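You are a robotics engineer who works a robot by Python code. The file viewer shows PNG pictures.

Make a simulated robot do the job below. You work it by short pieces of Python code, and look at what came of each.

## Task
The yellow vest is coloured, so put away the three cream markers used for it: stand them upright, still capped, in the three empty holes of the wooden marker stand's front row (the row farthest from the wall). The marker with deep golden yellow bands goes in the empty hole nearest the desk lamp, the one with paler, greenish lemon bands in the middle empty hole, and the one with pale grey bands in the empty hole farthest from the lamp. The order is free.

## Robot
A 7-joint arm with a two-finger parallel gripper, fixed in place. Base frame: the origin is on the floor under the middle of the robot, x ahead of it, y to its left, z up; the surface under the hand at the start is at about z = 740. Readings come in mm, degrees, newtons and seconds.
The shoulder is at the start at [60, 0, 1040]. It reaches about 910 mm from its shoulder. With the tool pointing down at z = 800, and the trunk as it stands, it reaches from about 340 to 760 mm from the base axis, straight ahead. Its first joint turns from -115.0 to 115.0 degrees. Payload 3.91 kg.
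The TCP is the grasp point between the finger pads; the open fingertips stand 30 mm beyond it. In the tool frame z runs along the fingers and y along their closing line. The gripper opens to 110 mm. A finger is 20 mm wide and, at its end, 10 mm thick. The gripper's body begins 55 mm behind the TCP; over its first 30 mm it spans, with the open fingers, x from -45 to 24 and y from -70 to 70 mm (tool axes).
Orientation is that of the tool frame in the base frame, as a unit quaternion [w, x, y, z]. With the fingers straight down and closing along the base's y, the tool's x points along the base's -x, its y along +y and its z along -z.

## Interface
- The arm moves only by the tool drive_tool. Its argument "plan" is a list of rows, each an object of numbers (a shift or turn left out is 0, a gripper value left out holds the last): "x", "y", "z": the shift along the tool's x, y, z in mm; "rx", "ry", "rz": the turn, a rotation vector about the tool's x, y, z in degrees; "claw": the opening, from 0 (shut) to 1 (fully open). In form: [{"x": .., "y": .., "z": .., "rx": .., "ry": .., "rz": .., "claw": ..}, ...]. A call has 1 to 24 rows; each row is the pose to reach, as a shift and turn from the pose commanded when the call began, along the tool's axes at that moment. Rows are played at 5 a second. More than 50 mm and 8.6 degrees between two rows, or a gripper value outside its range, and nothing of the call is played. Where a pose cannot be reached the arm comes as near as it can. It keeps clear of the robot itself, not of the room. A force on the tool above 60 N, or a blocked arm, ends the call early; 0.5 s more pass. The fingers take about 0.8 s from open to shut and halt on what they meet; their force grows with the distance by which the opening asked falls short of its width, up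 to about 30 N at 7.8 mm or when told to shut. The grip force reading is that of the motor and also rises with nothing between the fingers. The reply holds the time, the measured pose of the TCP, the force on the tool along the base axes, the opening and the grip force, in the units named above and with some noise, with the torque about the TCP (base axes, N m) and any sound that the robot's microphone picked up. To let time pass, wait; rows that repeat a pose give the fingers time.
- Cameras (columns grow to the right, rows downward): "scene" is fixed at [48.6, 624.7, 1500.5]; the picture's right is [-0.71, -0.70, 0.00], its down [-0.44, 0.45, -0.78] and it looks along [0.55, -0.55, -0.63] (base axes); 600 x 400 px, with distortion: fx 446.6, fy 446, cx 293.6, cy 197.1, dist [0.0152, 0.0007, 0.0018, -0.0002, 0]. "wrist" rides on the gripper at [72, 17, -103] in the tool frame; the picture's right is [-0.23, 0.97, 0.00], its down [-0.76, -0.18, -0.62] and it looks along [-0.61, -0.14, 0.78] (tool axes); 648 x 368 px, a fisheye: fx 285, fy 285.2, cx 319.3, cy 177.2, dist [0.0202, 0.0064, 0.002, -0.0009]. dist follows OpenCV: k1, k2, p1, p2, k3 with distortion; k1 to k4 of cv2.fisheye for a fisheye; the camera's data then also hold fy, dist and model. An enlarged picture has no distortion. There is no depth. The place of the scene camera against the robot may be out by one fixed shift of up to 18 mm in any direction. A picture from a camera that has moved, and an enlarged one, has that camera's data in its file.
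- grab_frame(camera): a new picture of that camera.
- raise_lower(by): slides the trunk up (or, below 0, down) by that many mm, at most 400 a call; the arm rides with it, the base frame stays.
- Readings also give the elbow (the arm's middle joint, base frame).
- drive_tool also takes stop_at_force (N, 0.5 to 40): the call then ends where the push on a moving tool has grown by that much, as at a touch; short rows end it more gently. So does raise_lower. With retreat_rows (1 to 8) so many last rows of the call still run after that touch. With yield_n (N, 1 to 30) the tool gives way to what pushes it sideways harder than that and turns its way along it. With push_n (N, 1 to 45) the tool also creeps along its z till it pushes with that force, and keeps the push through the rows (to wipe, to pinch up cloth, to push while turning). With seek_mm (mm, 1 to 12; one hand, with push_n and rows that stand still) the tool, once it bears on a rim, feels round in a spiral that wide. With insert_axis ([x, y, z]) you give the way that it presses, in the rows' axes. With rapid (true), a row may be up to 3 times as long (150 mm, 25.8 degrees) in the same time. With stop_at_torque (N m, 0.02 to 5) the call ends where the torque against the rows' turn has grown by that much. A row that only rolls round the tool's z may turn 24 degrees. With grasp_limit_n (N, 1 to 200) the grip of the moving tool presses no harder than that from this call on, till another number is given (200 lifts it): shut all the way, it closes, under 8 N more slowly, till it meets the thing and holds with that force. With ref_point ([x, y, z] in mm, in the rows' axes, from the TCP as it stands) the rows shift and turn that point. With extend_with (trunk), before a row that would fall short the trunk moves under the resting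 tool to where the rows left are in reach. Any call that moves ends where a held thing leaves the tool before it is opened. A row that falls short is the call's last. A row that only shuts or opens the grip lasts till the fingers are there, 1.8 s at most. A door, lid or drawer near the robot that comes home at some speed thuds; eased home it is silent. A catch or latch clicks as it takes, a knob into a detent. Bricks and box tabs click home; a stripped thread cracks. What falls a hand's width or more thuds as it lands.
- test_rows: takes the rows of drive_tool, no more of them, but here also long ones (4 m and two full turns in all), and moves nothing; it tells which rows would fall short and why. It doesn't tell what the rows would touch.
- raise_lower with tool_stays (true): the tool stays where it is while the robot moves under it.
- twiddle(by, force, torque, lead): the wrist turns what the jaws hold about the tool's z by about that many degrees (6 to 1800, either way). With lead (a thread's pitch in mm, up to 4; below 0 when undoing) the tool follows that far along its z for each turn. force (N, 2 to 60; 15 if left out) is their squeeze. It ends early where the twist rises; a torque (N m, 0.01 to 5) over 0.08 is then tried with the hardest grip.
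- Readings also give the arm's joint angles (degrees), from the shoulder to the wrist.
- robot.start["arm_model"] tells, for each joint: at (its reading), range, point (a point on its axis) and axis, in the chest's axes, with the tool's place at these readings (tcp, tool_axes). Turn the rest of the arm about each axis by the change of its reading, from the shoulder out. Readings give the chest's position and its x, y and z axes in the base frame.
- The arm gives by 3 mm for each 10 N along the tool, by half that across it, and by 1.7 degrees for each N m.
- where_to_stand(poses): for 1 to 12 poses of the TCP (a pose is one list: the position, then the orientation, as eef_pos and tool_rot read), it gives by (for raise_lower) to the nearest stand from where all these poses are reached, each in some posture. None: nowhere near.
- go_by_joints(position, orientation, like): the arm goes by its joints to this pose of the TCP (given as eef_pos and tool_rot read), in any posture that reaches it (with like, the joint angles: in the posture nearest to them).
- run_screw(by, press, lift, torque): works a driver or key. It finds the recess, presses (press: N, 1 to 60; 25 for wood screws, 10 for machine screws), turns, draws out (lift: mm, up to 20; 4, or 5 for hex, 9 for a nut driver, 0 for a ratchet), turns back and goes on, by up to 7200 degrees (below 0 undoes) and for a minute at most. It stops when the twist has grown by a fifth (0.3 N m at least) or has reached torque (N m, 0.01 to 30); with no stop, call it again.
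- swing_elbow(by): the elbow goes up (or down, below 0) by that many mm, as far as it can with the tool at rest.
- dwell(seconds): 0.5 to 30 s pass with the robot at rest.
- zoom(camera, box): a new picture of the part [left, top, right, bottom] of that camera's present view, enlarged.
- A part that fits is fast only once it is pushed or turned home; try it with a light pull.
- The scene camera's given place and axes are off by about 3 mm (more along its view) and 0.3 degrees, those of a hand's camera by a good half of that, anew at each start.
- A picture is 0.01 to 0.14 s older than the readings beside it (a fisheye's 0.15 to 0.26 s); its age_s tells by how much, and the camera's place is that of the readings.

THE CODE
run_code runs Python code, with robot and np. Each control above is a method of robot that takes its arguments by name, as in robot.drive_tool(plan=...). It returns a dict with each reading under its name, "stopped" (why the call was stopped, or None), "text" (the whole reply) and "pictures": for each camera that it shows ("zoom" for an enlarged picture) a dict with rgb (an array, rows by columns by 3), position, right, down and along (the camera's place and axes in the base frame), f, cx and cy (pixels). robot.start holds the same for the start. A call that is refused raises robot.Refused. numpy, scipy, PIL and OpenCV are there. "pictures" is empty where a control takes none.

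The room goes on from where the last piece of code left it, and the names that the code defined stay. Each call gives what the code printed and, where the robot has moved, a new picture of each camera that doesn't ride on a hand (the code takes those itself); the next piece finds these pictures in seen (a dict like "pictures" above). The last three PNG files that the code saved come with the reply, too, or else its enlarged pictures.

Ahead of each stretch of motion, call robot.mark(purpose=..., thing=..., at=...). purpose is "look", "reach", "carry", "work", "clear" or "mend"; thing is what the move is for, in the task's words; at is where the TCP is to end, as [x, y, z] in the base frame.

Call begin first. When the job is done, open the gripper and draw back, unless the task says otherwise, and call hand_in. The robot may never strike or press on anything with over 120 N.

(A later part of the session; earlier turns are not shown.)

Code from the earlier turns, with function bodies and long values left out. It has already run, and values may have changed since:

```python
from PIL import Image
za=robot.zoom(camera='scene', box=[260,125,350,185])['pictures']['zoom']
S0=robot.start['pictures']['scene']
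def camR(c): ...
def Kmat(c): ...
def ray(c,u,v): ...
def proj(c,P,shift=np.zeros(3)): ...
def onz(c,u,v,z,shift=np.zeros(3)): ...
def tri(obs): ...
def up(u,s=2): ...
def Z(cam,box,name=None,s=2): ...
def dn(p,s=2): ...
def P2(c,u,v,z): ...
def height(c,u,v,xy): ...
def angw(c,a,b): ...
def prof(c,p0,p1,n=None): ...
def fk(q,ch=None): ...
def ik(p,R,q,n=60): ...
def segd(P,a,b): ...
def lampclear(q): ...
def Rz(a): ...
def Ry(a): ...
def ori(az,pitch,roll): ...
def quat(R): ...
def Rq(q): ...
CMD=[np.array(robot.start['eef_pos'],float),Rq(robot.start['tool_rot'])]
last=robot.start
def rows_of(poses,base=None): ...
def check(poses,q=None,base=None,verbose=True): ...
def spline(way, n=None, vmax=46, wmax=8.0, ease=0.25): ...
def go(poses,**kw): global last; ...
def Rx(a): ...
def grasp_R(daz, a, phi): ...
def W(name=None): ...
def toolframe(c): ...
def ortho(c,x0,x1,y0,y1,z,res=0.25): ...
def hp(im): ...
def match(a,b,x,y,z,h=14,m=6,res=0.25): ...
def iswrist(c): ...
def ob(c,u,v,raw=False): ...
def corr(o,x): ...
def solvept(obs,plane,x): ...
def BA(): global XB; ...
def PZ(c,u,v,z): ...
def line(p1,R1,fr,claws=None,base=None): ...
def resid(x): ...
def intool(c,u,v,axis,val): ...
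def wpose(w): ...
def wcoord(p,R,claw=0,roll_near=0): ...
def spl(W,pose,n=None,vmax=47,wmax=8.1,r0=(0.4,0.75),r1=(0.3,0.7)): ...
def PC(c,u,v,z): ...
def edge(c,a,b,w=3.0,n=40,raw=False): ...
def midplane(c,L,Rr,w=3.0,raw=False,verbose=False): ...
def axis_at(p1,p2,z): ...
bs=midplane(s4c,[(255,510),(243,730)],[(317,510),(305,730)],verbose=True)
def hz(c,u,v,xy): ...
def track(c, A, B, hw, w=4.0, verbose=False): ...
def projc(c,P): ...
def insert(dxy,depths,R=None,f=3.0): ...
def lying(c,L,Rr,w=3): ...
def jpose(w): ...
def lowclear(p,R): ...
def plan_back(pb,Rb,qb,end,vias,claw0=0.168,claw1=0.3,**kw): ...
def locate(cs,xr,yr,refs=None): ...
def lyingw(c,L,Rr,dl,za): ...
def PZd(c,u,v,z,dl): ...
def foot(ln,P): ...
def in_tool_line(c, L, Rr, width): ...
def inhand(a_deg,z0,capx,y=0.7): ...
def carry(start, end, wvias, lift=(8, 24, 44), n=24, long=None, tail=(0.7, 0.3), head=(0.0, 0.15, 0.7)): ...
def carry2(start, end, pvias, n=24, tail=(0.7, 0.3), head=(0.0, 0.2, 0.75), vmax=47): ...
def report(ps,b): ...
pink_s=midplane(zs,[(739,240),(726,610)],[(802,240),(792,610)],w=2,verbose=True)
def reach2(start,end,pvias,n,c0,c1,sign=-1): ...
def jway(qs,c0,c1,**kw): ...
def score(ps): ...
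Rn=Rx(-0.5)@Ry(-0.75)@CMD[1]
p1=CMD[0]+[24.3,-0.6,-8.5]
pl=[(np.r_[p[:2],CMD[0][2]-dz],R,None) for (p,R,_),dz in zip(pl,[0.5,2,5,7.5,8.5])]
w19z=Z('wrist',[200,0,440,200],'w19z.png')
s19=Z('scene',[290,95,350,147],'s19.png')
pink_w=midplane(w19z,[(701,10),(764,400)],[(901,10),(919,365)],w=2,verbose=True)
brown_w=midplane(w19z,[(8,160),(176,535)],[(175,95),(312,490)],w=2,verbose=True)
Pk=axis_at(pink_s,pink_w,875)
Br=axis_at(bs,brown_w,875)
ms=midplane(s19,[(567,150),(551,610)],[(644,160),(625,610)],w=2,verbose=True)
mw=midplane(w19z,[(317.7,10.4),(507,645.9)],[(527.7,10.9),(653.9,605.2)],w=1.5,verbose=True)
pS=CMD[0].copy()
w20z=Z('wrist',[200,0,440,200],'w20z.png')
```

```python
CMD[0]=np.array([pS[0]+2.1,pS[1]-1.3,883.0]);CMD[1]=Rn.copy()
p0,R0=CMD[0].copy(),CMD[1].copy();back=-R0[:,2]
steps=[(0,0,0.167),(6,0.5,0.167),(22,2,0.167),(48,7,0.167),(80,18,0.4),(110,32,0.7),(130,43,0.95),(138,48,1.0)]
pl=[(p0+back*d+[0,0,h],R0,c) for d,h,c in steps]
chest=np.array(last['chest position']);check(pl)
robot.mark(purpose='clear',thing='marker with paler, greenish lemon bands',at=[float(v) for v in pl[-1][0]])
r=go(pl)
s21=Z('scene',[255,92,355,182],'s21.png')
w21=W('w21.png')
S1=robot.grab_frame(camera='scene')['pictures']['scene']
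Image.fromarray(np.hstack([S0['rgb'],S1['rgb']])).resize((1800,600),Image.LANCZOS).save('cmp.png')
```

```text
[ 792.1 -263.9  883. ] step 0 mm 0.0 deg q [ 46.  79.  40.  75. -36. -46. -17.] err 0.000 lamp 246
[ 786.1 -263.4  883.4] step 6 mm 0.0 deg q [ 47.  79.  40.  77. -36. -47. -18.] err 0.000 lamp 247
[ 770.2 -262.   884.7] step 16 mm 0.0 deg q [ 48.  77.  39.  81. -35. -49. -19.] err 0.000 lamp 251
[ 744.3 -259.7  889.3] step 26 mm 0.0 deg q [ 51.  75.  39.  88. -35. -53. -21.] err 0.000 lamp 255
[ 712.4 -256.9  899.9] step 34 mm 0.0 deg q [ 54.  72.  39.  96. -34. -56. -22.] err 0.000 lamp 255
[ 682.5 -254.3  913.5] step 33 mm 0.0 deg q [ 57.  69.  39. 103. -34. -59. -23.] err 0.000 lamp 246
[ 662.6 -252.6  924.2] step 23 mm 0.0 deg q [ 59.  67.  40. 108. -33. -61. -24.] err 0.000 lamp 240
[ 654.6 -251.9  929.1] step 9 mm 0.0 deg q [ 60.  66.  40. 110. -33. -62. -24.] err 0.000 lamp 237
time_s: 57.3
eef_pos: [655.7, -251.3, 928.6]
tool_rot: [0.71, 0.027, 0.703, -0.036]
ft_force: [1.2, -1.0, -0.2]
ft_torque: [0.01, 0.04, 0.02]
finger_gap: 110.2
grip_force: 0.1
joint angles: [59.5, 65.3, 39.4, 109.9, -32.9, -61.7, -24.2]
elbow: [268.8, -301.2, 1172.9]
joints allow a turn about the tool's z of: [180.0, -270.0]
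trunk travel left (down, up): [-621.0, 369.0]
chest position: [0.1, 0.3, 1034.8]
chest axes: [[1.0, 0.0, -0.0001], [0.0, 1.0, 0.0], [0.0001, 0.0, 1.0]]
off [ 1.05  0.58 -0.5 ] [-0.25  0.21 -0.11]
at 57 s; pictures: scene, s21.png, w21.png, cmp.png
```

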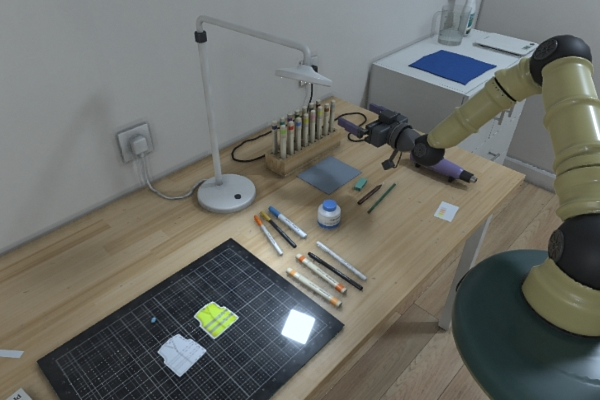

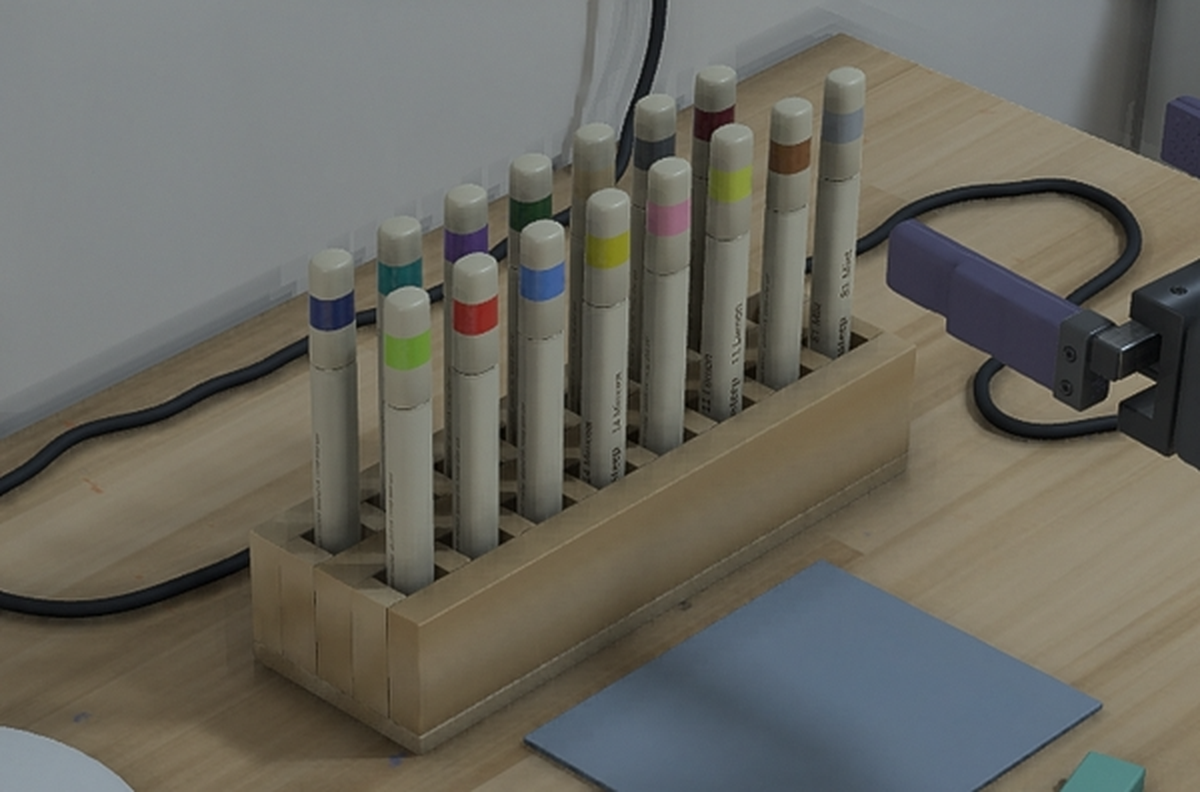

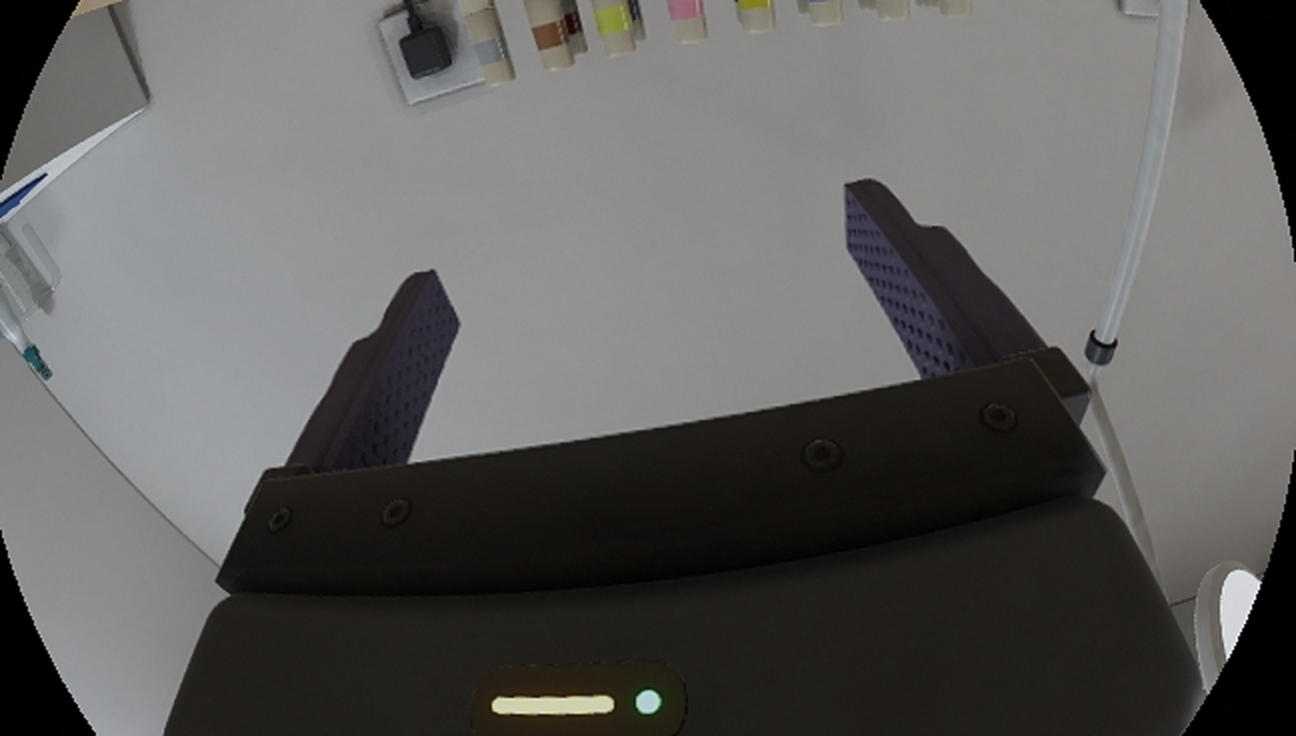

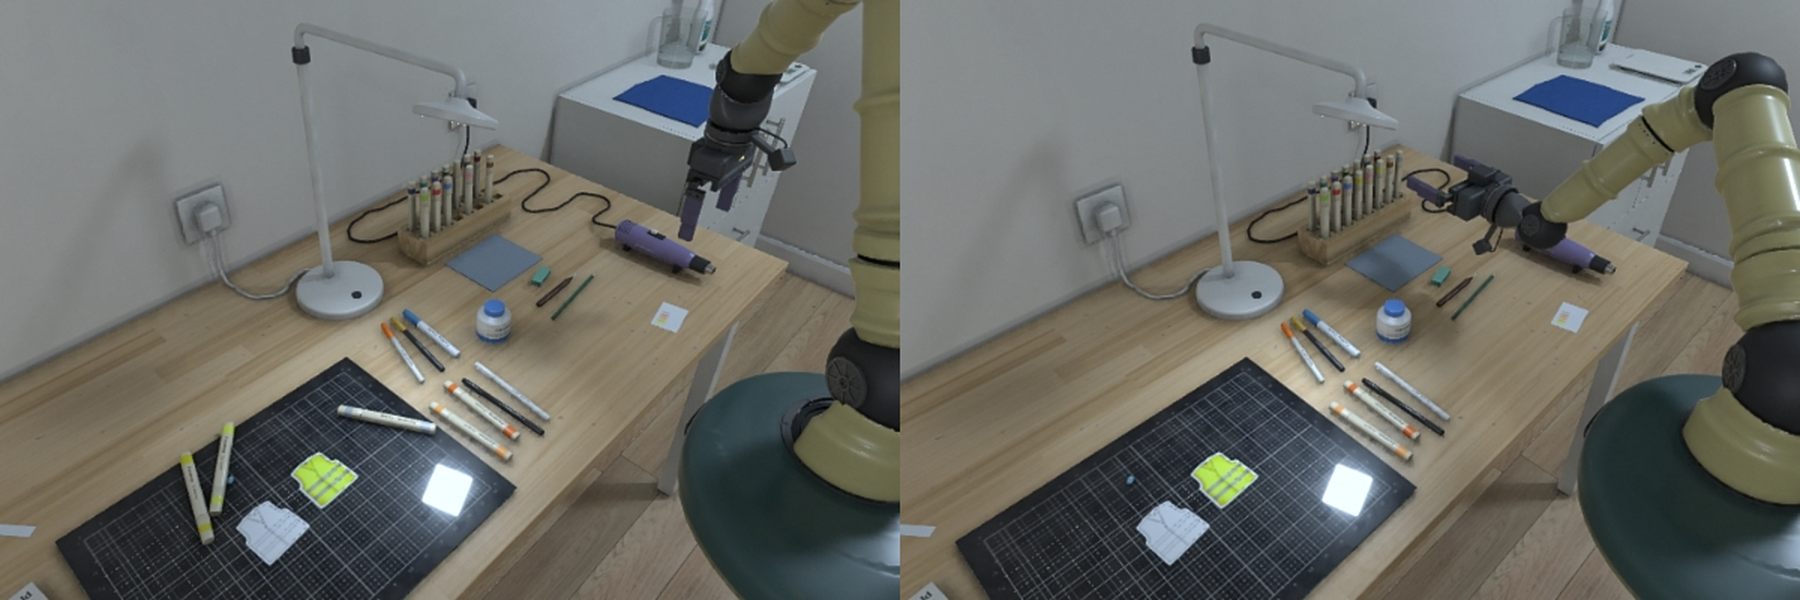

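Request:
hand_in()

```text
Handed in.
```

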